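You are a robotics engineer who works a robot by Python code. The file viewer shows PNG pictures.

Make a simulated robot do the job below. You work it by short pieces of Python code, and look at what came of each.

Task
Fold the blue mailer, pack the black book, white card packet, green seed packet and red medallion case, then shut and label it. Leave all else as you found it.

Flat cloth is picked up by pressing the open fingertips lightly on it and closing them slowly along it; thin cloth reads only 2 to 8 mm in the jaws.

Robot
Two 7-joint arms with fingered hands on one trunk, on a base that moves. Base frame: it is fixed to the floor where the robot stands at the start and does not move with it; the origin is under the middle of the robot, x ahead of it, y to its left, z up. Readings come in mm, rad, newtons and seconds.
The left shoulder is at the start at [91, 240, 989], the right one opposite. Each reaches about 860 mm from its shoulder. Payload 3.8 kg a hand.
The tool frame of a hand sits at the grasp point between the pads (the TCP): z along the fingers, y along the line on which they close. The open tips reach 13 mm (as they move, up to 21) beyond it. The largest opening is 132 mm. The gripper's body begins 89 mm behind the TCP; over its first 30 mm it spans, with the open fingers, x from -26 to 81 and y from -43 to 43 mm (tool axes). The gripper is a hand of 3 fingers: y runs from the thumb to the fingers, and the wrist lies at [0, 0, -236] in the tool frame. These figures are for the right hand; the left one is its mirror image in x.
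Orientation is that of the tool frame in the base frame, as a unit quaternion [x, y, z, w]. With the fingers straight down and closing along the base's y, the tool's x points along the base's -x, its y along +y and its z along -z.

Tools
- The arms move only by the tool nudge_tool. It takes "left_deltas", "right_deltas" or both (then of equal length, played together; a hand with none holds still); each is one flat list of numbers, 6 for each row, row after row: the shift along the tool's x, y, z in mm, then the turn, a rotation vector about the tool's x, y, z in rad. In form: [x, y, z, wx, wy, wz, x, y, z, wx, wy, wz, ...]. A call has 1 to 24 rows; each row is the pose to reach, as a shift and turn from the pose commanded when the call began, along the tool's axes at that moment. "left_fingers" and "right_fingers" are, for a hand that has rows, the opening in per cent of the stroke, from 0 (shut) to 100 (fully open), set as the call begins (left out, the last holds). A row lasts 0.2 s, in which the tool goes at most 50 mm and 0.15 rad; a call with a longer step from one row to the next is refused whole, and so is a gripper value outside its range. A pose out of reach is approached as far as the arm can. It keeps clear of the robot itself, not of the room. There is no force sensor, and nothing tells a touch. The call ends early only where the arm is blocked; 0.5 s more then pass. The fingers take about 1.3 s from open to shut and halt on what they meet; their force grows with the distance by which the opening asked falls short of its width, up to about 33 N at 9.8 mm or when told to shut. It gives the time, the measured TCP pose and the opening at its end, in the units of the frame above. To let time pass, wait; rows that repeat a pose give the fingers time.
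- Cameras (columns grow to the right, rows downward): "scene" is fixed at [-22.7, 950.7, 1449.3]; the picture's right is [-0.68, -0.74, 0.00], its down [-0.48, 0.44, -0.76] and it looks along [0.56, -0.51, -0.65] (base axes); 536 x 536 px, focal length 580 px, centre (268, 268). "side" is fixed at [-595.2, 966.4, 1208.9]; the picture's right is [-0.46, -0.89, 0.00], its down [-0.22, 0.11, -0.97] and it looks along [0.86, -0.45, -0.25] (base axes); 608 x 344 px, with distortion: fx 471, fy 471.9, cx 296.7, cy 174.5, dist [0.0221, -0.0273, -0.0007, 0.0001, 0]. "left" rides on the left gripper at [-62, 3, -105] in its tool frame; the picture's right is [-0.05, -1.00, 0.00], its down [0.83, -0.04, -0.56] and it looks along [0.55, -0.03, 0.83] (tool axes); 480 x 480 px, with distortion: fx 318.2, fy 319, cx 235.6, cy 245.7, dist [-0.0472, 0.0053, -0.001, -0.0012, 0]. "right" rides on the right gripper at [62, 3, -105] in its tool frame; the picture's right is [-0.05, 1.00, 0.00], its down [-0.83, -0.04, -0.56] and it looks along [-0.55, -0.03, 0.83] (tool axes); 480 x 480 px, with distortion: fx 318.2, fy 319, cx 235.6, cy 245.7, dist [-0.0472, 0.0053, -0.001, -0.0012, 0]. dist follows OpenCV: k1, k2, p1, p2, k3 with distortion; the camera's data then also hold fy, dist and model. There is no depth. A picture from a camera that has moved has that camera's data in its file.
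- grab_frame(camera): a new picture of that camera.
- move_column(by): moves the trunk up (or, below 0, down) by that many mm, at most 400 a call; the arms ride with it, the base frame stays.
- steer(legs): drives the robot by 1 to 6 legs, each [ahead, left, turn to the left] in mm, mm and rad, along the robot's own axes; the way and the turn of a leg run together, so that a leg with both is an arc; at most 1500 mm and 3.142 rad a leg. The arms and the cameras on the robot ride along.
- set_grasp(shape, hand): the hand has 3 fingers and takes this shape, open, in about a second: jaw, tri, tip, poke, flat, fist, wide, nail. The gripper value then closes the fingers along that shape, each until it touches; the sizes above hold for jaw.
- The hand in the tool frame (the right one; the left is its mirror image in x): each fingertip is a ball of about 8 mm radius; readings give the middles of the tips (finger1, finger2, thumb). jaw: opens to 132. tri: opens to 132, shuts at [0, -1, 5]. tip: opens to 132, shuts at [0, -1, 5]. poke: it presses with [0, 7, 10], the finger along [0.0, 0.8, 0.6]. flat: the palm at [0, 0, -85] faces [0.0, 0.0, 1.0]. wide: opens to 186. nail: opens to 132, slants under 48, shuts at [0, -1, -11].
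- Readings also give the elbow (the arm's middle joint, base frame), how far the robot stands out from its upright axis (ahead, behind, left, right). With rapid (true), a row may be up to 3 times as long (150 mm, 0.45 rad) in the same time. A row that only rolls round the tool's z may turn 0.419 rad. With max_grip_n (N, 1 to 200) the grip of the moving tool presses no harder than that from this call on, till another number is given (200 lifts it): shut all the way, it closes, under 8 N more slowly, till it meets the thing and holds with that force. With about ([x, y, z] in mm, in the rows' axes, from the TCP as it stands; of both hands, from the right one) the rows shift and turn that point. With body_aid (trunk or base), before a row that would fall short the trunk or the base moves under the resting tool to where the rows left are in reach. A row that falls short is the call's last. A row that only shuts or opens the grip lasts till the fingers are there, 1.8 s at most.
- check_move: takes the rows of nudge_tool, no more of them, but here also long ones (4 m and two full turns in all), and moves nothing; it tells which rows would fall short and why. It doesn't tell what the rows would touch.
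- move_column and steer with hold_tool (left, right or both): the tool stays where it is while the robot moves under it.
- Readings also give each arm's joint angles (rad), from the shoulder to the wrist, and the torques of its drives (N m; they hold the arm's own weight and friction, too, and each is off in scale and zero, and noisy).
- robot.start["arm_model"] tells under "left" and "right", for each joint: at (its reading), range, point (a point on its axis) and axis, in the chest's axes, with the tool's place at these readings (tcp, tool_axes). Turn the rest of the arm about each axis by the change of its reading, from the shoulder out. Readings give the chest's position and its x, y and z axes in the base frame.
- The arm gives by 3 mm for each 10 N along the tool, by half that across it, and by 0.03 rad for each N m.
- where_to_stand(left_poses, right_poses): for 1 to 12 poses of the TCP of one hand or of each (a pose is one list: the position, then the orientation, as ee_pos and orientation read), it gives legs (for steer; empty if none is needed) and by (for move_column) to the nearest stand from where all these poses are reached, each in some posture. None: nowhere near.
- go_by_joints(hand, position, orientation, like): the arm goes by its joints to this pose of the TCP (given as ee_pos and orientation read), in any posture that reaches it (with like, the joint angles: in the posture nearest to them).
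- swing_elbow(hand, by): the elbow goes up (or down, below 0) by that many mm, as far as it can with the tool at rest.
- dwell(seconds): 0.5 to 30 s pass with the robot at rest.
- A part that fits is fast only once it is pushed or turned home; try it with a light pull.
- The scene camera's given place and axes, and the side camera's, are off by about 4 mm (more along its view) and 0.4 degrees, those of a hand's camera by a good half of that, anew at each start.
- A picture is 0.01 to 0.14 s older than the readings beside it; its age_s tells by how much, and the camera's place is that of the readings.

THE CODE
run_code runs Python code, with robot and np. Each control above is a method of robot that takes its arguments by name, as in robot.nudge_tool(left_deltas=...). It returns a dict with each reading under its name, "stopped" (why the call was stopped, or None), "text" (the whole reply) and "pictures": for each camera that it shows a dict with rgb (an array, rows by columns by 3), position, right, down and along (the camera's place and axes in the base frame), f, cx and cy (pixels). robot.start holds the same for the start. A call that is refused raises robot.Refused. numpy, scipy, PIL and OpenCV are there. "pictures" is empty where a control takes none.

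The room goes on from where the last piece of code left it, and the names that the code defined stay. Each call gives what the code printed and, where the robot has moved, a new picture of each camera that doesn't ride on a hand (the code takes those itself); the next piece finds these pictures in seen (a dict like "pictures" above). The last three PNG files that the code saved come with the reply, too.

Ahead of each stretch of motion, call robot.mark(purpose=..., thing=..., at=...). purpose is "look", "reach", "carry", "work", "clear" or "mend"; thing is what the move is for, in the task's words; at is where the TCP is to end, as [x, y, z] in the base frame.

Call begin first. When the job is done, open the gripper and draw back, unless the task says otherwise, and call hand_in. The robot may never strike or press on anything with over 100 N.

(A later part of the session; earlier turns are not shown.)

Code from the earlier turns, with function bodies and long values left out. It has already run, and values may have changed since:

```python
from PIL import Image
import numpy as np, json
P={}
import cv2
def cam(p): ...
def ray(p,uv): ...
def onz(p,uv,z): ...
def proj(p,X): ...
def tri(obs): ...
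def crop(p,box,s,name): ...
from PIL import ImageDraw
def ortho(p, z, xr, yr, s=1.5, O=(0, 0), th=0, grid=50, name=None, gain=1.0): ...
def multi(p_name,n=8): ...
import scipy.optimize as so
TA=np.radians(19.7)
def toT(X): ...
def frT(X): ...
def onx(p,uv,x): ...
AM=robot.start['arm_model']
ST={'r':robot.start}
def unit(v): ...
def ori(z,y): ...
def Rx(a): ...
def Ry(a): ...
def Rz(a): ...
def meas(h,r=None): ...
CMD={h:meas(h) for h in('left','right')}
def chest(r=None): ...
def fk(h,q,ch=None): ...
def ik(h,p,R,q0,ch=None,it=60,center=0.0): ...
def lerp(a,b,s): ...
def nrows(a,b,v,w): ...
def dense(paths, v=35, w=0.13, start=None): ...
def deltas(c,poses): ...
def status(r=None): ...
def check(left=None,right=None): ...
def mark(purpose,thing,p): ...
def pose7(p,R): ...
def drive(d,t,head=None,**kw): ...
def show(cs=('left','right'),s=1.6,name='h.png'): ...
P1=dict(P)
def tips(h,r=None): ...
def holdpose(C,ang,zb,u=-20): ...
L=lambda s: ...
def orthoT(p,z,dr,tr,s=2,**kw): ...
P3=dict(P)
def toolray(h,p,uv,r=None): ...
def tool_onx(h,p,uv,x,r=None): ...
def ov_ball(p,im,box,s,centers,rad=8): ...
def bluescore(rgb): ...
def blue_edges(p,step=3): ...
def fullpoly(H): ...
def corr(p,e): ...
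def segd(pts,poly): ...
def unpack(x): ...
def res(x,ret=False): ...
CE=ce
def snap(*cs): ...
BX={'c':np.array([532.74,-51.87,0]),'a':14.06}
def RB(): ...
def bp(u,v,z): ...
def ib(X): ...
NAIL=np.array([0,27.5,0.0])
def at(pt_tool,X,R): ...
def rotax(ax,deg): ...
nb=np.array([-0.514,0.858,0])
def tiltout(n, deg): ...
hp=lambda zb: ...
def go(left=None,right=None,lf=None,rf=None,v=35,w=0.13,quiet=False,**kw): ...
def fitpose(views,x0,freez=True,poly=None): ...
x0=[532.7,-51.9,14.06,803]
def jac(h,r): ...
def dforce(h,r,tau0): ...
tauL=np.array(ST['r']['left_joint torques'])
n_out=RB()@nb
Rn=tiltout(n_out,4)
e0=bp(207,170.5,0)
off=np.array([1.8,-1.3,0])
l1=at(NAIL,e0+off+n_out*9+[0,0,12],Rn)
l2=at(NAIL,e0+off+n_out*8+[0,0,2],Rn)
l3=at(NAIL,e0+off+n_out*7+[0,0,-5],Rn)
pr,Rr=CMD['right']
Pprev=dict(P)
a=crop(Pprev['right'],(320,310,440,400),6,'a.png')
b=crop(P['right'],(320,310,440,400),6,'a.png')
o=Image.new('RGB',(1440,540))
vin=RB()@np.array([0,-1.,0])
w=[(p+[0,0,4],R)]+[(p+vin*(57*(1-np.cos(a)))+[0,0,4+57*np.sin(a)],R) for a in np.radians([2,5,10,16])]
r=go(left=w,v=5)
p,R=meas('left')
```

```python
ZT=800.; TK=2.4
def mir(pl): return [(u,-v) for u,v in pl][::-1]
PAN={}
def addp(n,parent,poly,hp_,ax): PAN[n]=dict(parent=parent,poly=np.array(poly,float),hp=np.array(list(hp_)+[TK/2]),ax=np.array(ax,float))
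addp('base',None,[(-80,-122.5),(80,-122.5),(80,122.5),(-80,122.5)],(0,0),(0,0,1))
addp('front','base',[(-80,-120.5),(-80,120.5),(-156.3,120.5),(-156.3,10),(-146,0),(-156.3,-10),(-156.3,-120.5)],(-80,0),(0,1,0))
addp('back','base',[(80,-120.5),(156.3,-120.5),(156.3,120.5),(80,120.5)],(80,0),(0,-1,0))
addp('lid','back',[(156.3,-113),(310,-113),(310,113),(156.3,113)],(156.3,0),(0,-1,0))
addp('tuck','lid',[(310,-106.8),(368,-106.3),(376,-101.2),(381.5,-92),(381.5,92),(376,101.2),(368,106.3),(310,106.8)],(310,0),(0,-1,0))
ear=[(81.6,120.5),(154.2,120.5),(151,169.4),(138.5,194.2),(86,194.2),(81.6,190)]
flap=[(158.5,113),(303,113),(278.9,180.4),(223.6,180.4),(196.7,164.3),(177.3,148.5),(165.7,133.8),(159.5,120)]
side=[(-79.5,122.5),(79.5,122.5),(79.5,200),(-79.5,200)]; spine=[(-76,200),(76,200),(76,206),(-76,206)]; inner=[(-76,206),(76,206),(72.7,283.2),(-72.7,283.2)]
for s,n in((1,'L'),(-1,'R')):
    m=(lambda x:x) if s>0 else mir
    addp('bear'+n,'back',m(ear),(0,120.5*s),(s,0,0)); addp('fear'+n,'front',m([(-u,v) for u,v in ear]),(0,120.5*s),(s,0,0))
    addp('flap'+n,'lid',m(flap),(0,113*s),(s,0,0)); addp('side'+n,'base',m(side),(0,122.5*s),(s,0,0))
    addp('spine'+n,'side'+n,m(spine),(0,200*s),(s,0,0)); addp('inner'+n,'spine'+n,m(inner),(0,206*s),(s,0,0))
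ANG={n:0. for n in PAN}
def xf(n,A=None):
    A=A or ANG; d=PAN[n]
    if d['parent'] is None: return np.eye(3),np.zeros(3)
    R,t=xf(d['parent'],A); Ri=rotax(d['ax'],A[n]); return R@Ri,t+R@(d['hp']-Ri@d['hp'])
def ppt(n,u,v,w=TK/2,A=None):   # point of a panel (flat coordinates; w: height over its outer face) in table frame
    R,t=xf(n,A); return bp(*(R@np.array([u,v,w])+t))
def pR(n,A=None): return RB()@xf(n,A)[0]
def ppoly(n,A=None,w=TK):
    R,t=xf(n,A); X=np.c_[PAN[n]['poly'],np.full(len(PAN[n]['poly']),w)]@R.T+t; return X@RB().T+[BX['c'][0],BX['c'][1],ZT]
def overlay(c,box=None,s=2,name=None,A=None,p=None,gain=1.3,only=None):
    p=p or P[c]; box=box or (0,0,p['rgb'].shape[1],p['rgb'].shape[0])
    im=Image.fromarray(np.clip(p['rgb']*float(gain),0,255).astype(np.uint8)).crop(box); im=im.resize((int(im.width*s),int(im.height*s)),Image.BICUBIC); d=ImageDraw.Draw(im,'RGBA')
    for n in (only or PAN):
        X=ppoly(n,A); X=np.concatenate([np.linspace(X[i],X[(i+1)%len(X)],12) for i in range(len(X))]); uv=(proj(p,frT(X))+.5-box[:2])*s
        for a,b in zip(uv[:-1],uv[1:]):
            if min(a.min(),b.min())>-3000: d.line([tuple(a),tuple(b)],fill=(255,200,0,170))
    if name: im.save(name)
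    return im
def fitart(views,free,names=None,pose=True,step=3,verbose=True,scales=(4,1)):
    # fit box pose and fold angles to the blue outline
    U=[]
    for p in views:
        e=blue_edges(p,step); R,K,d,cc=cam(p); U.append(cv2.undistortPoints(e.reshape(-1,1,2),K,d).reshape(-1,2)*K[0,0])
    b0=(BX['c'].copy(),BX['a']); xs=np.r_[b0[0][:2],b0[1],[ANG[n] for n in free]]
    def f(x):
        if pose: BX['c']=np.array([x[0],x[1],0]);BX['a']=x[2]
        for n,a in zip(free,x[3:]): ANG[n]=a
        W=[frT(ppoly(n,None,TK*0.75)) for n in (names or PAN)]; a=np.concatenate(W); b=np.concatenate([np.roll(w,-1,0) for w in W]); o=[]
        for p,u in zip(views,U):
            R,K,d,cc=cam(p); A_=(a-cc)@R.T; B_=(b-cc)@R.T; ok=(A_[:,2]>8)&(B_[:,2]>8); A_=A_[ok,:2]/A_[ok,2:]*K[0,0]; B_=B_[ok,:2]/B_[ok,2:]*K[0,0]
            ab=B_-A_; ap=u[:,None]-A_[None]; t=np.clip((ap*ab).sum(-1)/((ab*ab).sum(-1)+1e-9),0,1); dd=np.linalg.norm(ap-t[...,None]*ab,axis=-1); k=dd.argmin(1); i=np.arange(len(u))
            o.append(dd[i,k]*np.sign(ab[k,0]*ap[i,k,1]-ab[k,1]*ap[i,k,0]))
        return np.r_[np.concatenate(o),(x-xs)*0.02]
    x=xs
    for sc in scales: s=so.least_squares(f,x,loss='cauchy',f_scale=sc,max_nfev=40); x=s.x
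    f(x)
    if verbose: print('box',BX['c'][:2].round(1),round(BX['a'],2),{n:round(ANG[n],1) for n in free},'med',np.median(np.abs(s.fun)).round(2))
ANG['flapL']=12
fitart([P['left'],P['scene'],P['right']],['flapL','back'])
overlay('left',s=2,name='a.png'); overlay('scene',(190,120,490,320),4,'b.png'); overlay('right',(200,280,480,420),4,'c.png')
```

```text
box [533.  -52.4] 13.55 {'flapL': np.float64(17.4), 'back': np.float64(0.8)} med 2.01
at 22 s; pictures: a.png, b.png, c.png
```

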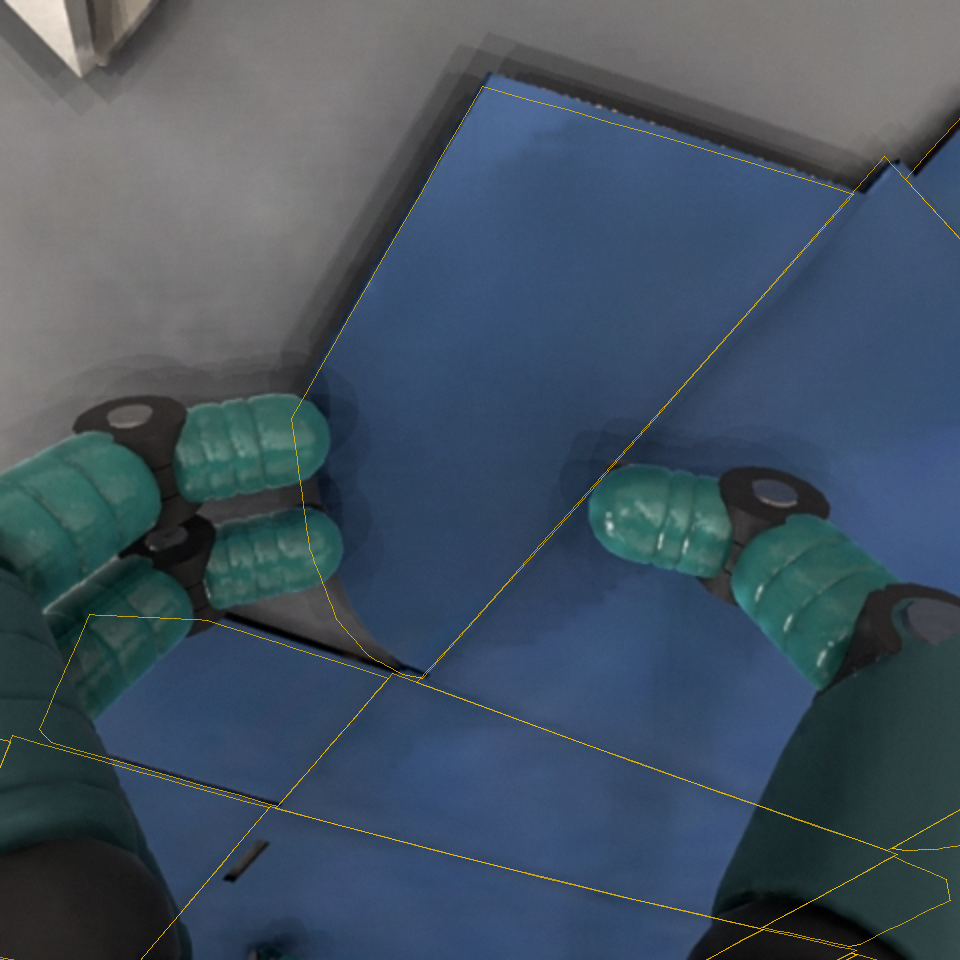

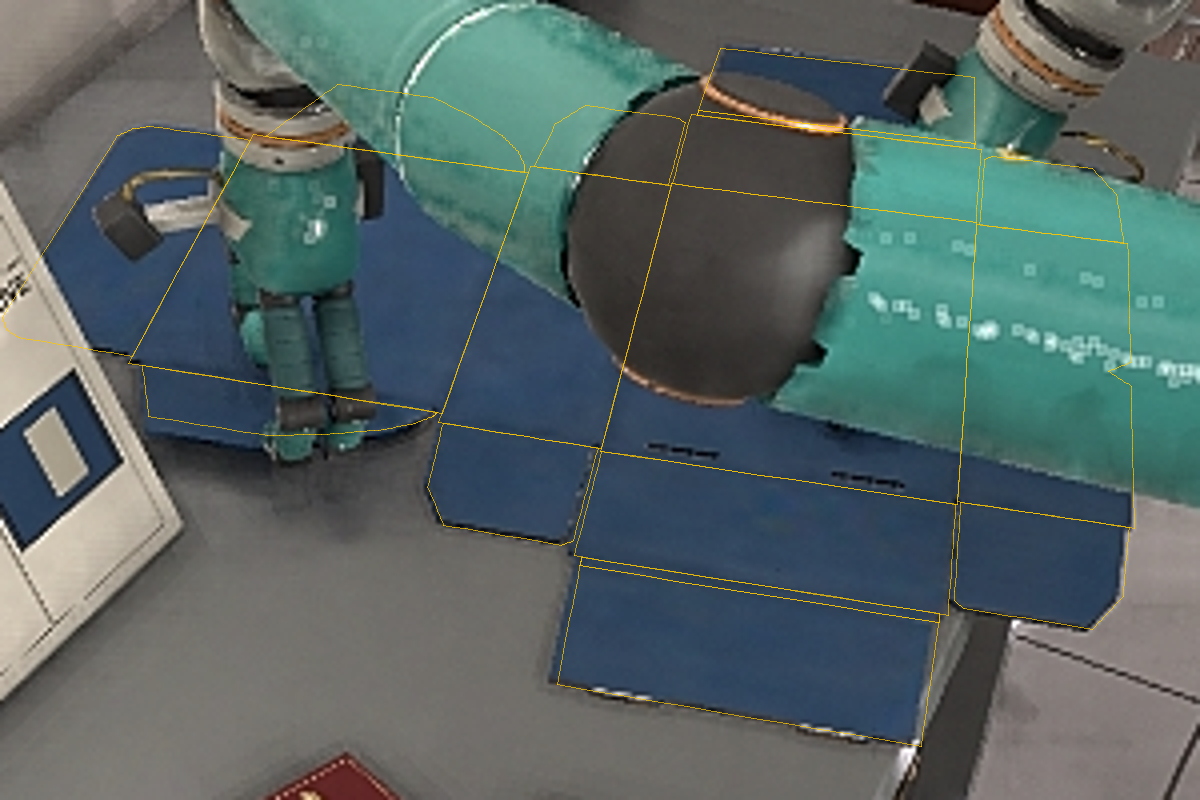

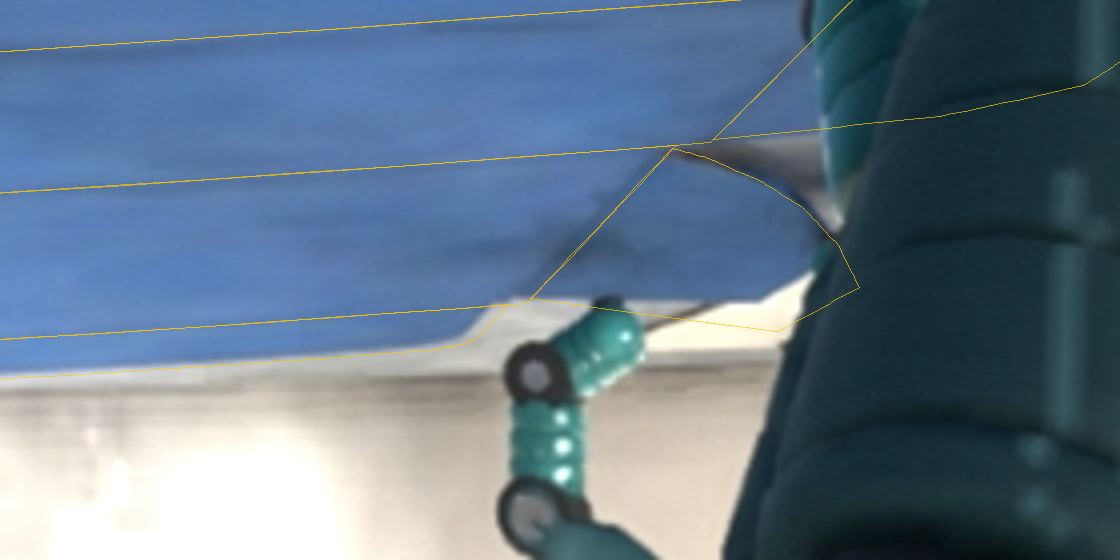

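```python
def fitart(views,free,names=None,pose=True,step=3,verbose=True,scales=(8,4,2,1,0.7),E=None):
    U=[]
    for j,p in enumerate(views):
        e=blue_edges(p,step) if E is None else E[j]; R,K,d,cc=cam(p); U.append(cv2.undistortPoints(e.reshape(-1,1,2),K,d).reshape(-1,2)*K[0,0])
    xs=np.r_[BX['c'][:2],BX['a'],[ANG[n] for n in free]]
    def segs(x):
        BX['c']=np.array([x[0],x[1],0]);BX['a']=float(x[2])
        for n,a in zip(free,x[3:]): ANG[n]=float(a)
        W=[frT(ppoly(n,None,TK)) for n in (names or PAN)]; a=np.concatenate(W); b=np.concatenate([np.roll(w,-1,0) for w in W]); o=[]
        for p in views:
            R,K,d,cc=cam(p); A_=(a-cc)@R.T; B_=(b-cc)@R.T; ok=(A_[:,2]>8)&(B_[:,2]>8)
            o.append((A_[:,:2]/np.maximum(A_[:,2:],8)*K[0,0],B_[:,:2]/np.maximum(B_[:,2:],8)*K[0,0],ok))
        return o
    def rs(sg,ks):
        o=[]
        for (A_,B_,ok),u,k in zip(sg,U,ks):
            ab=(B_-A_)[k]; ap=u-A_[k]; o.append((ab[:,0]*ap[:,1]-ab[:,1]*ap[:,0])/(np.linalg.norm(ab,axis=1)+1e-6))
        return np.concatenate(o)
    x=xs.copy(); idx=list(range(0 if pose else 3,len(x)))
    for sc in scales:
        for it in range(5):
            sg=segs(x); ks=[];ds=[]
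            for (A_,B_,ok),u in zip(sg,U):
                ab=B_-A_; ap=u[:,None]-A_[None]; t=np.clip((ap*ab).sum(-1)/((ab*ab).sum(-1)+1e-9),0,1); dd=np.linalg.norm(ap-t[...,None]*ab,axis=-1); dd[:,~ok]=1e5; ks.append(dd.argmin(1)); ds.append(dd.min(1))
            ds=np.concatenate(ds); r0=rs(sg,ks); w=1/(1+(ds/sc)**2)**2
            J=np.array([(rs(segs(x+np.eye(len(x))[i]*0.05),ks)-r0)/0.05 for i in idx]).T
            x[idx]-=np.linalg.solve(J.T@(w[:,None]*J)+0.3*np.eye(len(idx)),J.T@(w*r0))
    segs(x)
    if verbose: print('box',BX['c'][:2].round(1),round(BX['a'],2),{n:round(ANG[n],1) for n in free},'med',np.median(ds).round(2))
ANG['flapL']=10; ANG['back']=0
fitart([P['left'],P['scene'],P['right']],['flapL','back'])
overlay('left',s=2,name='a.png'); overlay('right',(200,280,480,420),4,'c.png')
print(ib(tips('left')).round(1))
```

```text
box [534.2 -53.3] 13.2 {'flapL': 9.6, 'back': 0.4} med 0.47
[[213.8 178.1  21.4]
 [193.6 164.1  22.8]
 [236.1 117.4  28.5]]
at 22 s; pictures: a.png, c.png
```

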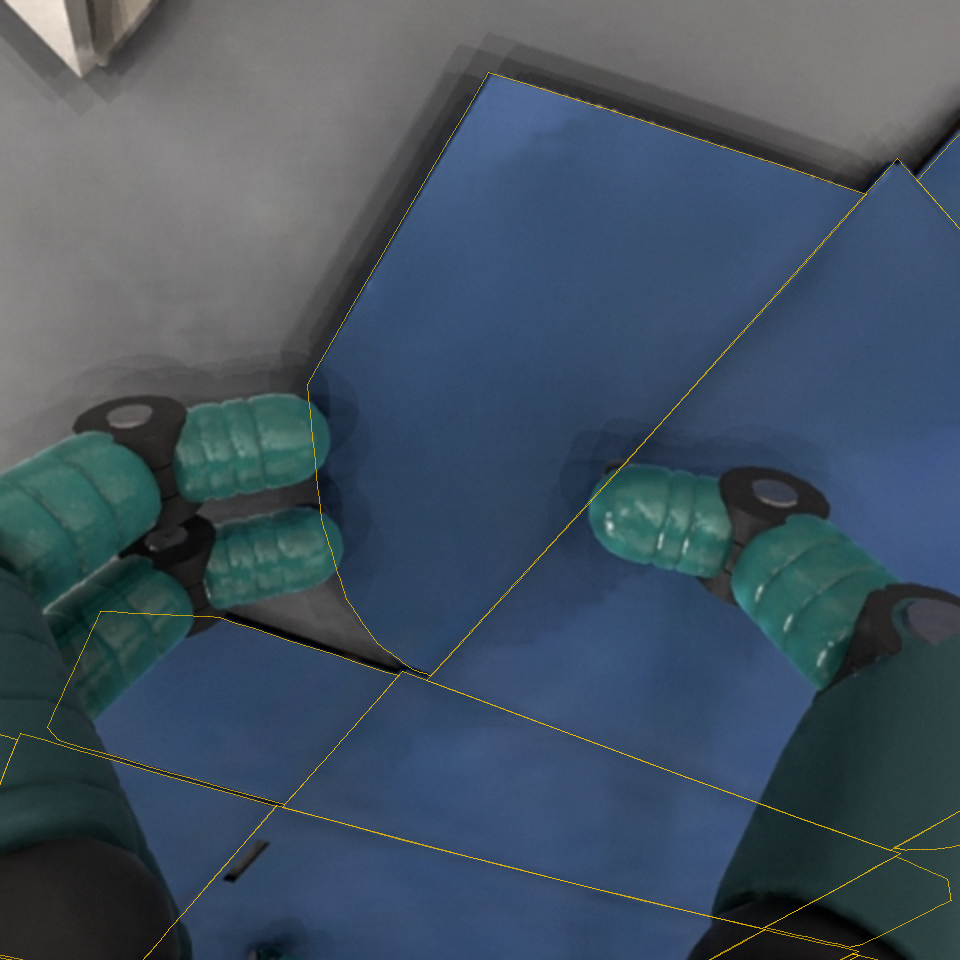

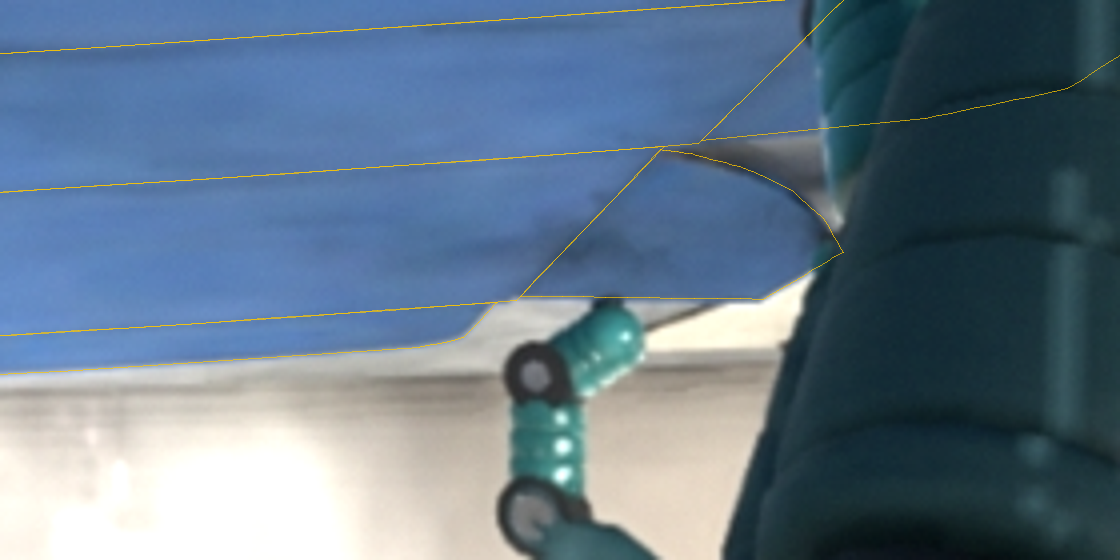

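```python
p,R=CMD['left']; vin=RB()@np.array([0,-1.,0])
w=[(p+vin*1.5+[0,0,1],R)]+[(p+vin*(1.5+60*(np.cos(np.radians(10))-np.cos(a)))+[0,0,60*(np.sin(a)-np.sin(np.radians(10)))],R) for a in np.radians([14,19,25])]
mark('work','blue mailer lid flap',w[-1][0])
r=go(left=w,v=6)
print(r['left_fingertips'],r['left_grip_width'],dforce('left',r,tauL).round(1))
snap(); 
fitart([P['left'],P['scene'],P['right']],['flapL','back'])
overlay('left',s=2,name='a.png'); overlay('right',(200,280,480,420),4,'c.png')
print(ib(tips('left')).round(1))
```

```text
left pos [719.9 129.8 830.2] err [-0.9  0.6  0.1] rot [-0.1 -0.1 -0.1] w 47.6 q [2.31, 1.02, -1.66, 1.29, -1.25, 1.4, -0.08] elbow [ 469.  316. 1085.]
right pos [515.2 -55.6 817.1] err [ 1.9  1.1 11.1] rot [-0.1 -0.8 -0.5] w 131.8 q [2.13, 0.87, -1.29, 2.32, 1.24, -1.56, 0.14] elbow [ 492. -378. 1037.]
t 24.0 stopped None chest [136. -46. 996.]
[[-12.1, 30.5, -11.0], [11.9, 31.2, -10.6], [0.3, -32.3, -12.6]] 47.6 [-0.5 -0.2 -0.2]
box [535.  -54.4] 13.16 {'flapL': 0.5, 'back': 0.2} med 0.4
[[216.1 170.2  38.9]
 [195.3 158.4  38.5]
 [237.9 110.4  45.1]]
at 24 s; pictures: scene, side, a.png, c.png
```

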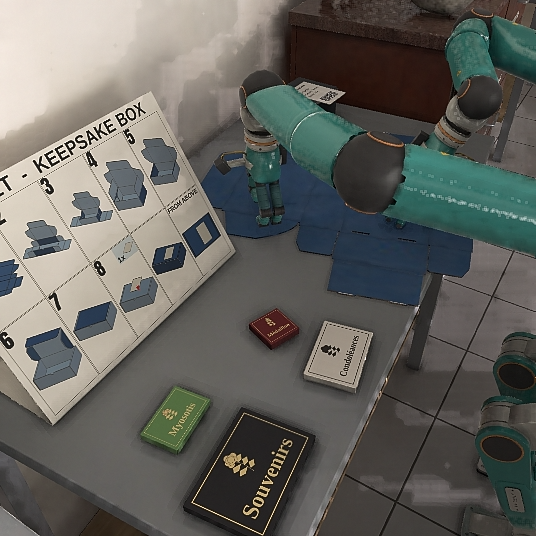

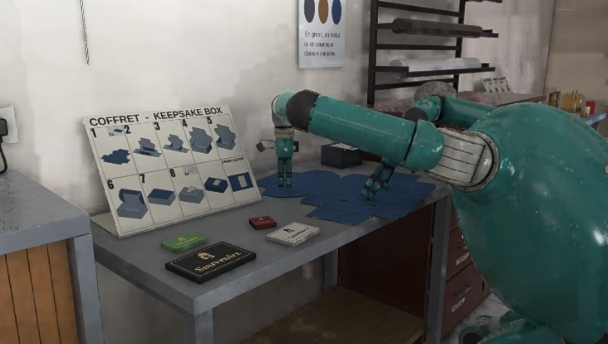

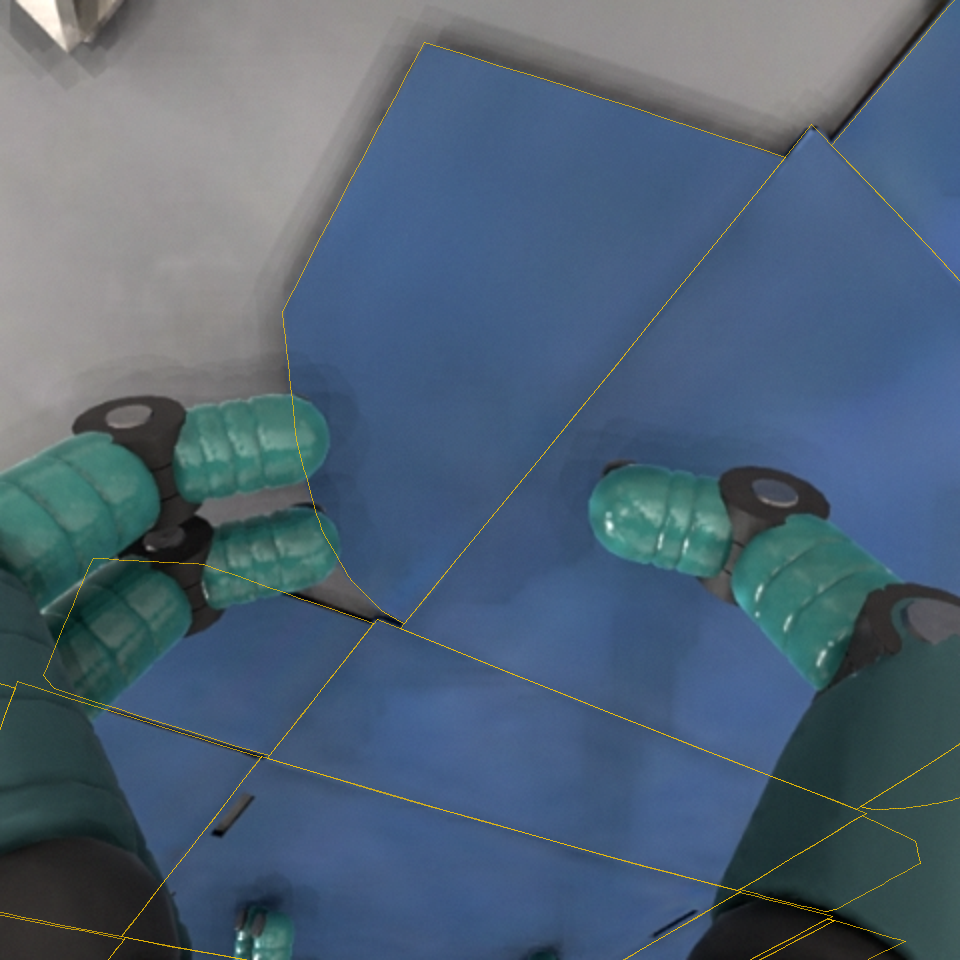

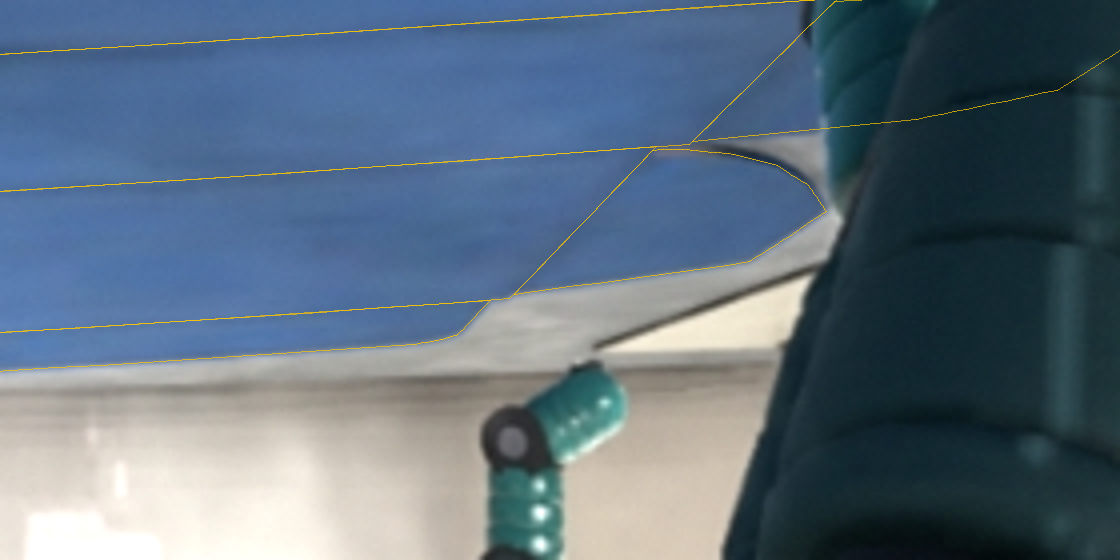

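```python
ANG['flapL']=0;ANG['back']=0
pl=corr(P3['left'],CE['left']); print(toT(onz(pl,[(130,385.5),(200,388)],800)).round(1), toT(onz(corr(P1['left'],CE['left']),[(60,218.5),(200,225),(380,232)],800)).round(1), toT(onz(corr(P1['right'],CE['right']),[(390,155)],800)).round(1))
Ca=BX['c'].copy(); Aa=BX['a']; Cb=np.array([452.,-50,0]); Hc=CMD['right']
def carry(s):
    R=Rz(-Aa*s); return (Ca+(Cb-Ca)*s+R@(Hc[0]-Ca),R@Hc[1])
pl_,Rl_=CMD['left']
mark('carry','blue mailer',carry(1)[0])
r=go(right=[carry(.15),carry(.3)],left=[(pl_+[-5,0,15],Rl_),(pl_+[-15,0,35],Rl_)],v=9,w=0.04)
print(r['right_joint torques'])
snap(); BX['c']=Ca+(Cb-Ca)*.25; BX['a']=Aa*.75
fitart([P['left'],P['scene'],P['right'],P['side']],[],scales=(20,10,4,2,1))
print('expected',Ca+(Cb-Ca)*.3,Aa*.7, ib(tips('right')).round(1))
overlay('left',s=2,name='a.png')
```

```text
[[405.4 304.  800. ]
 [404.6 218.5 800. ]] [[401.5 565.5 800. ]
 [401.3 432.4 800. ]
 [402.9 256.4 800. ]] [[401.1 115.9 800. ]]
left pos [704.9 129.8 864. ] err [-0.8  0.6 -1.1] rot [-0.1 -0.1 -0.1] w 47.6 q [2.39, 1.06, -1.68, 1.35, -1.21, 1.44, -0.04] elbow [ 458.  326. 1106.]
right pos [493.9 -53.2 817.5] err [ 5.6  0.7 11.5] rot [-0.  -1.1 -0. ] w 132.0 q [2.15, 0.82, -1.29, 2.37, 1.24, -1.63, 0.28] elbow [ 498. -356. 1037.]
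t 25.5 stopped None chest [137. -47. 996.]
[2.89, -1.64, -2.23, 1.9, 4.28, 1.11, 0.53]
box [519.8 -52.4] 11.51 {} med 0.53
expected [510.10999049 -53.05323157   0.        ] 9.209381827916463 [[-31.7  78.1   8.4]
 [-10.9  78.   21. ]
 [-25.2 -70.    9.9]]
at 25 s; pictures: scene, side, a.png
```

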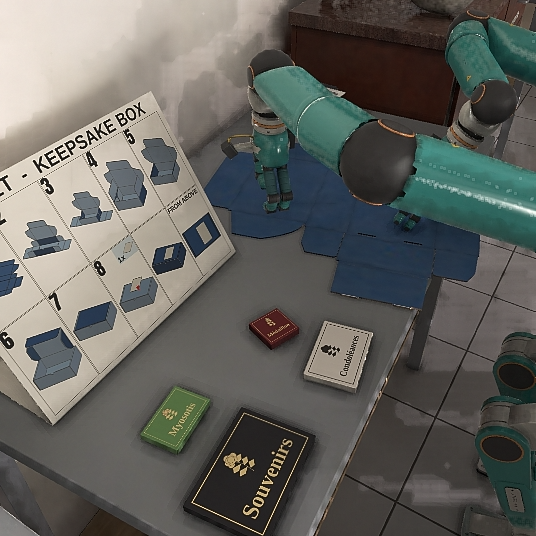

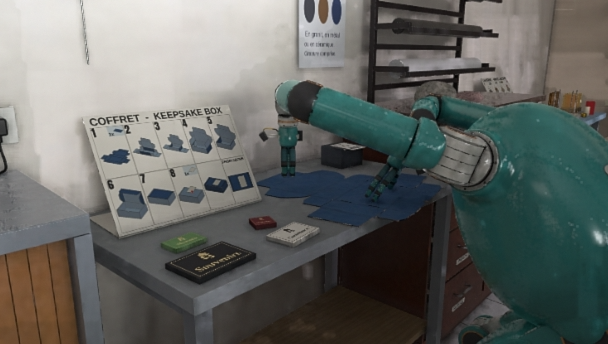

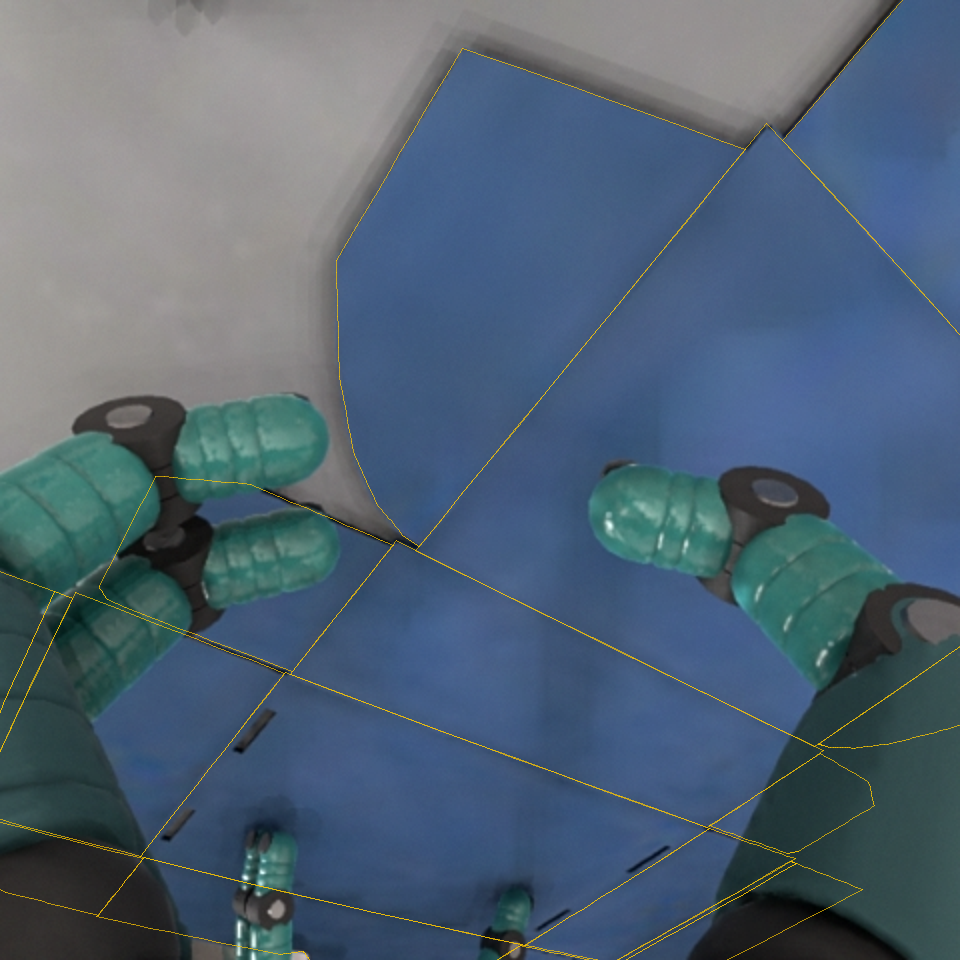

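```python
Ca=BX['c'].copy(); Aa=12.5; Cb=np.array([468.,-50,0]); Hc=CMD['right']
pl_,Rl_=CMD['left']
mark('carry','blue mailer',carry(1)[0])
r=go(right=[carry(s) for s in(.25,.5,.75,1)],left=[(pl_+np.array([-40,10,10])*s,Rl_) for s in(.25,.5,.75,1)],v=9,w=0.04)
print(r['right_joint torques'])
snap(); BX['c']=Ca+(Cb-Ca)*.8; BX['a']=3
fitart([P['left'],P['scene'],P['right'],P['side']],[],scales=(20,10,4,2,1))
print(ib(tips('right')).round(1),tips('right').round(1))
overlay('left',s=2,name='a.png')
```

```text
left pos [665.3 140.  875.1] err [-0.4  0.8  0. ] rot [-0.1 -0.1 -0.1] w 47.6 q [2.42, 1.18, -1.67, 1.55, -1.22, 1.44, 0.04] elbow [ 437.  356. 1115.]
right pos [440.2 -44.8 816.6] err [ 3.2 -0.1 10.6] rot [-0.4 -1.3  0.6] w 131.8 q [2.26, 0.64, -1.34, 2.41, 1.34, -1.74, 0.72] elbow [ 505. -295. 1058.]
t 27.5 stopped None chest [137. -48. 997.]
[3.5, -1.76, -0.4, 1.08, 3.0, 2.28, 0.58]
box [471.8 -48.3] 1.74 {} med 0.5
[[-35.4  79.5   9.1]
 [-14.1  77.5  20. ]
 [-33.8 -70.8  10.6]] [[ 434.    30.1  809.1]
 [ 455.3   28.7  820. ]
 [ 440.1 -120.1  810.6]]
at 28 s; pictures: scene, side, a.png
```

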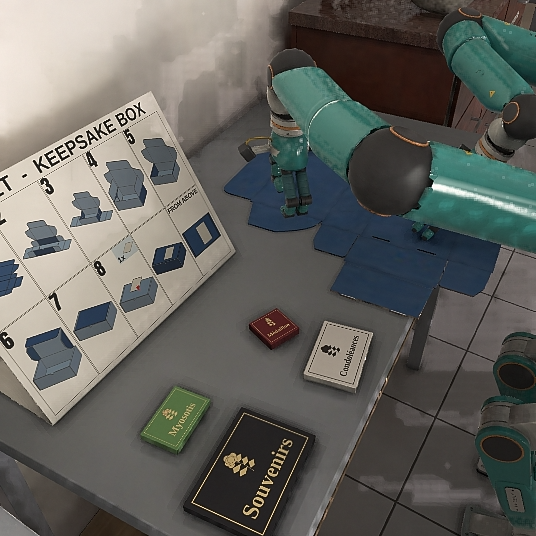

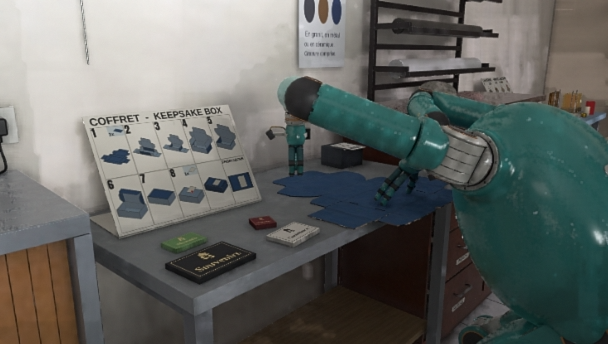

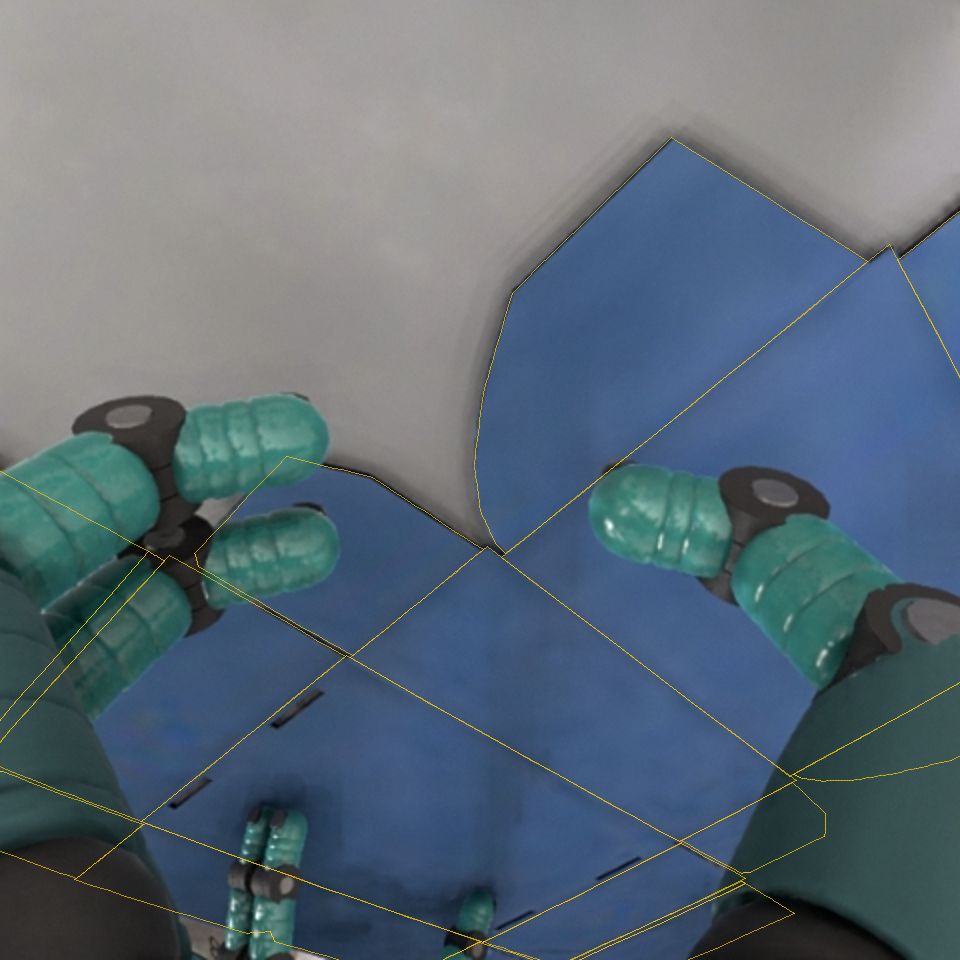

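```python
Ca=BX['c'].copy(); Aa=2.0; Cb=np.array([453.,-48,0]); Hc=CMD['right']
mark('carry','blue mailer',carry(1)[0])
r=go(right=[carry(s) for s in(.5,1)],v=7,w=0.04)
snap(); BX['c']=Cb.copy(); BX['a']=0
fitart([P['left'],P['scene'],P['right'],P['side']],[],scales=(10,4,2,1))
print(ib(tips('right')).round(1),tips('right').round(1))
# ---- clearance model
def fingerchain(ty,tz,shape,sgn):
    b=np.array([33.,-91]); t=np.array([abs(ty),tz])
    if shape=='nail':
        sl=np.radians(np.interp(abs(ty),[33,74],[55,0])); d=t+22.5*np.array([np.sin(sl),-np.cos(sl)])
    else: d=t-[0,23]
    l1,l2=50.,33.; v=d-b; D_=min(np.linalg.norm(v),l1+l2-.01); a=(l1*l1-l2*l2+D_*D_)/(2*D_); hh=np.sqrt(max(l1*l1-a*a,0)); e=v/np.linalg.norm(v); pp=b+a*e+hh*np.array([e[1],-e[0]])
    return np.array([b,pp,d,t])*[sgn,1]
def handS(h,w=132,shape='jaw'):
    S_=[]; tz=4.7 if shape!='nail' else np.interp(w,[48,132],[-11,4.7]); ty=w/2+8.5
    for x,sg,nm in((12,1,'f'),(-12,1,'f'),(0,-1,'t')):
        c=fingerchain(ty,tz,shape,sg)
        for i,(r0,r1) in enumerate(((12,12),(12,10.5),(10.5,8.3))):
            for s in np.linspace(0,1,6)[(1 if i else 0):]: q=c[i]+(c[i+1]-c[i])*s; S_.append((x,q[0],q[1],r0+(r1-r0)*s,nm+str(i)))
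    for y in(-20,0,20):
        for z in(-110,-122): S_.append((0,y,z,28,'palm'))
    for z in(-145,-165,-185,-205): S_.append((0,0,z,35,'cuff'))
    S_+=[(0,0,-236,50,'wrist'),(68,0,-116,19,'cam'),(45,0,-118,14,'cam'),(50,0,-140,8,'cam'),(-34,0,-112,11,'blk'),(-34,0,-132,11,'blk')]
    X=np.array([s[:3] for s in S_],float)
    if h=='left': X[:,0]*=-1
    return X,np.array([s[3] for s in S_],float),[s[4] for s in S_]
def spheres(h,pose,w,shape,q=None,ch=None):
    X,r,n=handS(h,w,shape); X=X@pose[1].T+pose[0]
    if q is not None:
        pts=fk(h,q,ch)[2]; A_=np.linspace(pts[5],pts[3],9)[1:]; B_=np.linspace(pts[3],pts[1],7)[1:]
        X=np.r_[X,A_,B_]; r=np.r_[r,np.linspace(42,50,7),58,np.full(6,54)]; n=n+['fore']*7+['elbow']+['upper']*6
    return X,r,n
def paneldist(X,n,A=None):
    R,t=xf(n,A); Y=(ib(X)-t)@R; pl=PAN[n]['poly']; sd=segd(Y[:,:2],pl); area=np.sum(pl[:,0]*np.roll(pl[:,1],-1)-pl[:,1]*np.roll(pl[:,0],-1))
    out=np.maximum(-sd*np.sign(area),0); return np.hypot(out,np.maximum(np.abs(Y[:,2]-TK/2)-TK/2,0))
def boxdist(X,lo,hi): return np.linalg.norm(np.maximum(np.maximum(np.array(lo)-X,X-np.array(hi)),0),axis=1)
def obst(X):
    o={'table':boxdist(X,(400,-425,760),(990,700,800)),'cab':boxdist(X,(490,-900,0),(960,-448,1002)),'block':boxdist(X,(745,-365,800),(905,-240,880)),'wall':985-X[:,0]}
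    nrm=unit([-280,0,140]); e=(X-[722,225,800]); dn=e@nrm; al=e@unit([140,0,280]); o['board']=np.sqrt(np.maximum(dn,0)**2+np.maximum(225-X[:,1],0)**2+np.maximum(al-320,0)**2)
    return o
def clear(S_,A=None,other=None,lim=12,skip=(),ch=None):
    X,r,n=S_; out=[]; D_={k:paneldist(X,k,A) for k in PAN}; D_.update(obst(X))
    if other is not None: D_['other']=(np.linalg.norm(X[:,None]-other[0][None],axis=-1)-other[1]).min(1)
    if ch is not None:
        dd=np.linalg.norm(X-ch[0],axis=1)-160; dd[[k=='upper' for k in n]]=999; D_['chest']=dd
    for k,d in D_.items():
        if k in skip: continue
        d=d-r; i=d.argmin()
        if d[i]<lim: out.append('%s-%s %.0f'%(n[i],k,d[i]))
    return out
def chest_at(d,t,yaw=0,z=1000):
    R=Rz(yaw); return np.array([d,t,z])+R@[55,0,0], R@Ry(32.5)
print(chest()[1].round(2),chest_at(82,-47)[1].round(2))
print(clear(spheres('right',meas('right'),132,'jaw',ST['r']['right_joint angles']),ch=chest(),lim=60))
```

```text
left pos [665.6 140.4 874.9] err [-0.2  1.1 -0.2] rot [-0.1 -0.1 -0.1] w 47.6 q [2.42, 1.18, -1.66, 1.55, -1.22, 1.45, 0.04] elbow [ 438.  358. 1114.]
right pos [422.6 -43.8 816.8] err [ 4.3 -0.7 10.8] rot [-0.6 -0.8  0.2] w 131.7 q [2.34, 0.59, -1.38, 2.43, 1.4, -1.71, 0.85] elbow [ 499. -274. 1080.]
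t 28.8 stopped None chest [137. -46. 995.]
box [452.7 -47.1] -0.68 {} med 0.34
[[-34.2  78.6   9.2]
 [-12.9  76.   19.8]
 [-32.4 -72.3  11.1]] [[ 419.5   31.9  809.2]
 [ 440.7   29.   819.8]
 [ 419.4 -119.   811.1]]
[[ 0.84 -0.01  0.54]
 [ 0.01  1.    0.  ]
 [-0.54 -0.    0.84]] [[ 0.84  0.    0.54]
 [ 0.    1.    0.  ]
 [-0.54  0.    0.84]]
['f2-base -1', 'f2-front 34', 'f2-fearL 52', 'f2-sideL 37', 't1-fearR 59', 't2-sideR 43', 'f2-table 1', 'wrist-chest -25']
at 29 s; pictures: scene, side
```

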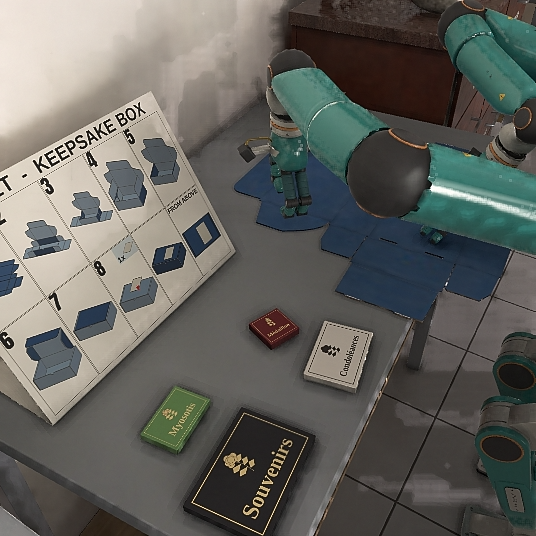

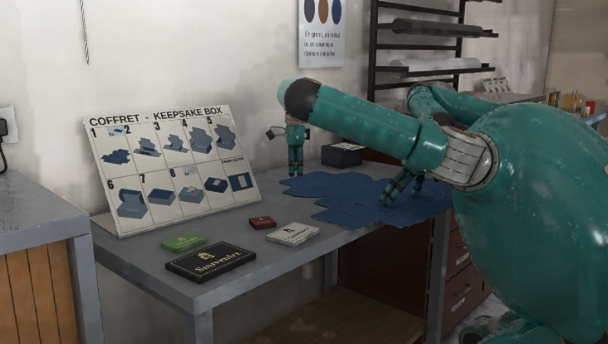

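```python
def clear(S_,A=None,other=None,lim=12,skip=(),ch=None):
    X,r,n=S_; out=[]; D_={k:paneldist(X,k,A) for k in PAN}; D_.update(obst(X))
    if other is not None: D_['other']=(np.linalg.norm(X[:,None]-other[0][None],axis=-1)-other[1]).min(1)
    if ch is not None:
        dd=np.linalg.norm(X-ch[0],axis=1)-130; dd[np.array([k=='upper' for k in n])]=999; D_['chest']=dd
    for k,d in D_.items():
        if k in skip: continue
        d=d-r; i=d.argmin()
        if d[i]<lim: out.append('%s-%s %.0f'%(n[i],k,d[i]))
    return out
def lean(az,tilt,ydir):
    # hand whose wrist leans toward azimuth az (box frame, deg; 180 = robot, 90 = left) by tilt from upright
    n=RB()@Rz(az)@[1,0,0]; a=np.radians(tilt); return ori(-n*np.sin(a)-np.array([0,0,np.cos(a)]),RB()@np.array(ydir,float))
def press(u,v,R,w=10,dz=-8,shape='jaw'):
    T_=np.array([[12,w/2+8.5,4.7],[-12,w/2+8.5,4.7],[0,-w/2-8.5,4.5]]); k=(T_@R.T)[:,2].argmin(); return at(T_[k],bp(u,v,TK+8+dz),R)
HOOK=np.array([0,31,-11.])
def hookpose(al,v=75,tilt=25,depth=9,gap=0):
    R=lean(180,tilt,[-1,0,0]); X=np.array([-156.3+depth,v,-8.5-gap]); h0=np.array([80,0,1.2]); X=rotax([0,1,0],al)@(X-h0)+h0
    return at(HOOK,bp(*X),R)
def sim(seq,ch,q0=None,w=None,sh=None,lim=12,every=1,skip=()):
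    q=q0 or {h:np.array(ST['r'][h+'_joint angles']) for h in('left','right')}; q=dict(q); prev={}
    for i,(L_,R_,A) in enumerate(seq):
        out={}
        for h,ps in(('left',L_),('right',R_)):
            if h in prev:
                n=nrows(prev[h],ps,50,.2)
                for k in range(1,n): q[h]=ik(h,*lerp(prev[h],ps,k/n),q[h],ch,it=6)[0]
            q[h],e,er=ik(h,ps[0],ps[1],q[h],ch); prev[h]=ps; out[h]=(spheres(h,ps,w[h],sh[h],q[h],ch),e,er)
        if i%every==0:
            for h,o in(('left','right'),('right','left')):
                lo,hi=np.array(AM[h]['range']).T; m=np.minimum(q[h]-lo,hi-q[h])
                print(i,h[0],'E%.0f/%.2f'%out[h][1:] if out[h][1]>1 or out[h][2]>.01 else 'ok','j%d %.2f'%(m.argmin()+1,m.min()),'q4 %.2f'%q[h][3],'elb',fk(h,q[h],ch)[2][3].round(),clear(out[h][0],A,out[o][0],lim,skip,ch))
    return q
Rp=lean(-100,20,[0,1,0]); pp=press(135,-55,Rp)
for d_,yaw in((-60,0),(-60,12),(-90,12)):
    ch=chest_at(d_,-48,yaw); print('--',d_,yaw)
    sh_=np.array([d_-82,0,0])
    seq=[((CMD['left'][0]+sh_,CMD['left'][1]),(CMD['right'][0]+sh_,CMD['right'][1]),None),(hookpose(0),pp,None),(hookpose(35),pp,None),(hookpose(65),pp,None)]
    sim(seq,ch,w={'left':47,'right':13},sh={'left':'nail','right':'jaw'})
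```

```text
-- -60 0
0 l ok j1 0.56 q4 1.56 elb [ 294.  355. 1119.] []
0 r ok j4 0.08 q4 2.43 elb [ 360. -274. 1070.] ['f2-front -0', 'f2-fearR -3', 'wrist-chest 2']
1 l E5/0.01 j4 0.02 q4 2.49 elb [ 324.  292. 1126.] ['t2-base 10', 'f2-front -2', 'f2-fearR -4']
1 r ok j6 0.56 q4 1.22 elb [ 353. -371.  984.] ['t2-back -8', 'f2-lid 6', 't2-table -7']
2 l ok j4 0.21 q4 2.30 elb [ 282.  327. 1175.] []
2 r ok j6 0.56 q4 1.22 elb [ 353. -371.  984.] ['t2-back -8', 'f2-lid 6', 't2-table -7']
3 l ok j1 0.31 q4 1.89 elb [ 282.  315. 1185.] []
3 r ok j6 0.56 q4 1.22 elb [ 353. -371.  984.] ['t2-back -8', 'f2-lid 6', 't2-table -7']
-- -60 12
0 l ok j1 0.55 q4 1.28 elb [ 270.  327. 1115.] []
0 r E23/0.09 j4 0.02 q4 2.49 elb [ 409. -231. 1050.] ['f2-front -0', 'f2-fearR -3', 'wrist-chest 4']
1 l ok j4 0.19 q4 2.33 elb [ 276.  303. 1125.] ['t2-base 10', 'f2-front -2', 'f2-fearR -4']
1 r ok j6 0.42 q4 1.50 elb [ 381. -384.  942.] ['t2-back -8', 'f2-lid 6', 't2-table -7']
2 l ok j1 0.36 q4 2.12 elb [ 241.  325. 1175.] []
2 r ok j6 0.42 q4 1.50 elb [ 381. -384.  942.] ['t2-back -8', 'f2-lid 6', 't2-table -7']
3 l ok j1 0.32 q4 1.68 elb [ 245.  302. 1185.] []
3 r ok j6 0.42 q4 1.50 elb [ 381. -384.  942.] ['t2-back -8', 'f2-lid 6', 't2-table -7']
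-- -90 12
0 l ok j1 0.55 q4 1.28 elb [ 240.  327. 1115.] []
0 r E23/0.09 j4 0.02 q4 2.49 elb [ 379. -231. 1050.] ['wrist-chest 4']
1 l ok j4 0.28 q4 2.23 elb [ 246.  307. 1122.] ['t2-base 10', 'f2-front -2', 'f2-fearR -4']
1 r ok j6 0.42 q4 1.34 elb [ 359. -365.  948.] ['t2-back -8', 'f2-lid 6', 't2-table -7']
2 l ok j1 0.37 q4 2.02 elb [ 216.  322. 1171.] []
2 r ok j6 0.42 q4 1.34 elb [ 359. -365.  948.] ['t2-back -8', 'f2-lid 6', 't2-table -7']
3 l ok j1 0.33 q4 1.56 elb [ 222.  291. 1180.] []
3 r ok j6 0.42 q4 1.34 elb [ 359. -365.  948.] ['t2-back -8', 'f2-lid 6', 't2-table -7']
at 29 s; pictures: none, as the robot has not moved
```

```python
Rp=lean(-100,20,[0,1,0]); pp=press(135,-55,Rp)
pr,Rr=meas('right'); pl_,Rl_=CMD['left']
hov=(pp[0]+[0,0,45],Rp)
Lw=(np.array([600,150,885.]),lean(180,15,[-1,0.1,0]))
mark('reach','blue mailer back wall',hov[0])
go(right=[(pr+[0,0,12],Rr),lerp((pr+[0,0,45],Rr),hov,.3),hov],left=[lerp(CMD['left'],Lw,s) for s in(.1,.35,1)],rf=10,v=[25,35,35])
mark('reach','blue mailer front edge',hookpose(0)[0])
cr=CMD['right']
drive(-80,-48,TA+np.radians(10),hold_tool='right')
print((CMD['right'][0]-cr[0]).round(1))
snap(); show()
```

```text
STOPPED clock: 30.8
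left_ee_pos: [518.9, 344.7, 882.6]
left_orientation: [0.758, -0.641, 0.068, -0.101]
left_grip_width: 47.6
left_shape: nail
left_fingertips: [[-12.1, 30.5, -11.0], [11.9, 31.2, -10.6], [0.3, -32.3, -12.6]]
left_joint angles: [2.553, 1.386, -1.724, 2.012, -1.395, 1.34, 0.944]
left_joint torques: [10.89, 0.14, 6.68, -1.58, -0.32, -0.16, -0.11]
left_elbow: [224.8, 512.3, 1131.9]
right_ee_pos: [565.8, 112.8, 859.5]
right_orientation: [-0.165, 0.973, 0.163, 0.024]
right_grip_width: 15.9
right_shape: jaw
right_fingertips: [[12.5, 14.6, 6.5], [-12.3, 15.2, 6.0], [0.4, -20.2, 5.2]]
right_joint angles: [2.089, 1.094, -1.147, 1.976, 1.714, -1.37, -0.178]
right_joint torques: [8.37, 1.2, 7.2
left pos [604.7 149.6 882.6] err [0. 0. 0.] rot [0. 0. 0.] w 47.6 q [2.55, 1.39, -1.72, 2.01, -1.4, 1.34, 0.94] elbow [ 384.  407. 1132.]
right pos [570.7 -84.5 859.5] err [0. 0. 0.] rot [0. 0. 0.] w 15.9 q [2.09, 1.09, -1.15, 1.98, 1.71, -1.37, -0.18] elbow [ 464. -443. 1042.]
t 30.8 stopped stopped in row 7 (right hand): the arm was blocked; the commanded pose is now the measured one chest [138. -46. 992.]
robot at [-82.7 -43.6   0. ] 9.58 [662.0, 292.0, 521.0, 475.0]
left pos [404.6 232.1 882.2] err [0. 0. 0.] rot [0. 0. 0.] w 47.6 q [2.55, 1.38, -1.72, 2.01, -1.4, 1.34, 0.94] elbow [ 147.  446. 1132.]
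right pos [569.4 -85.1 858.4] err [0. 0. 0.] rot [0. 0. 0.] w 14.5 q [2.04, 1.12, -1.15, 1.45, 1.74, -1.42, -0.58] elbow [ 359. -383. 1031.]
t 34.6 stopped None chest [-26. -38. 993.]
[-1.3 -0.6 -1.1]
at 35 s; pictures: scene, side, h.png
```

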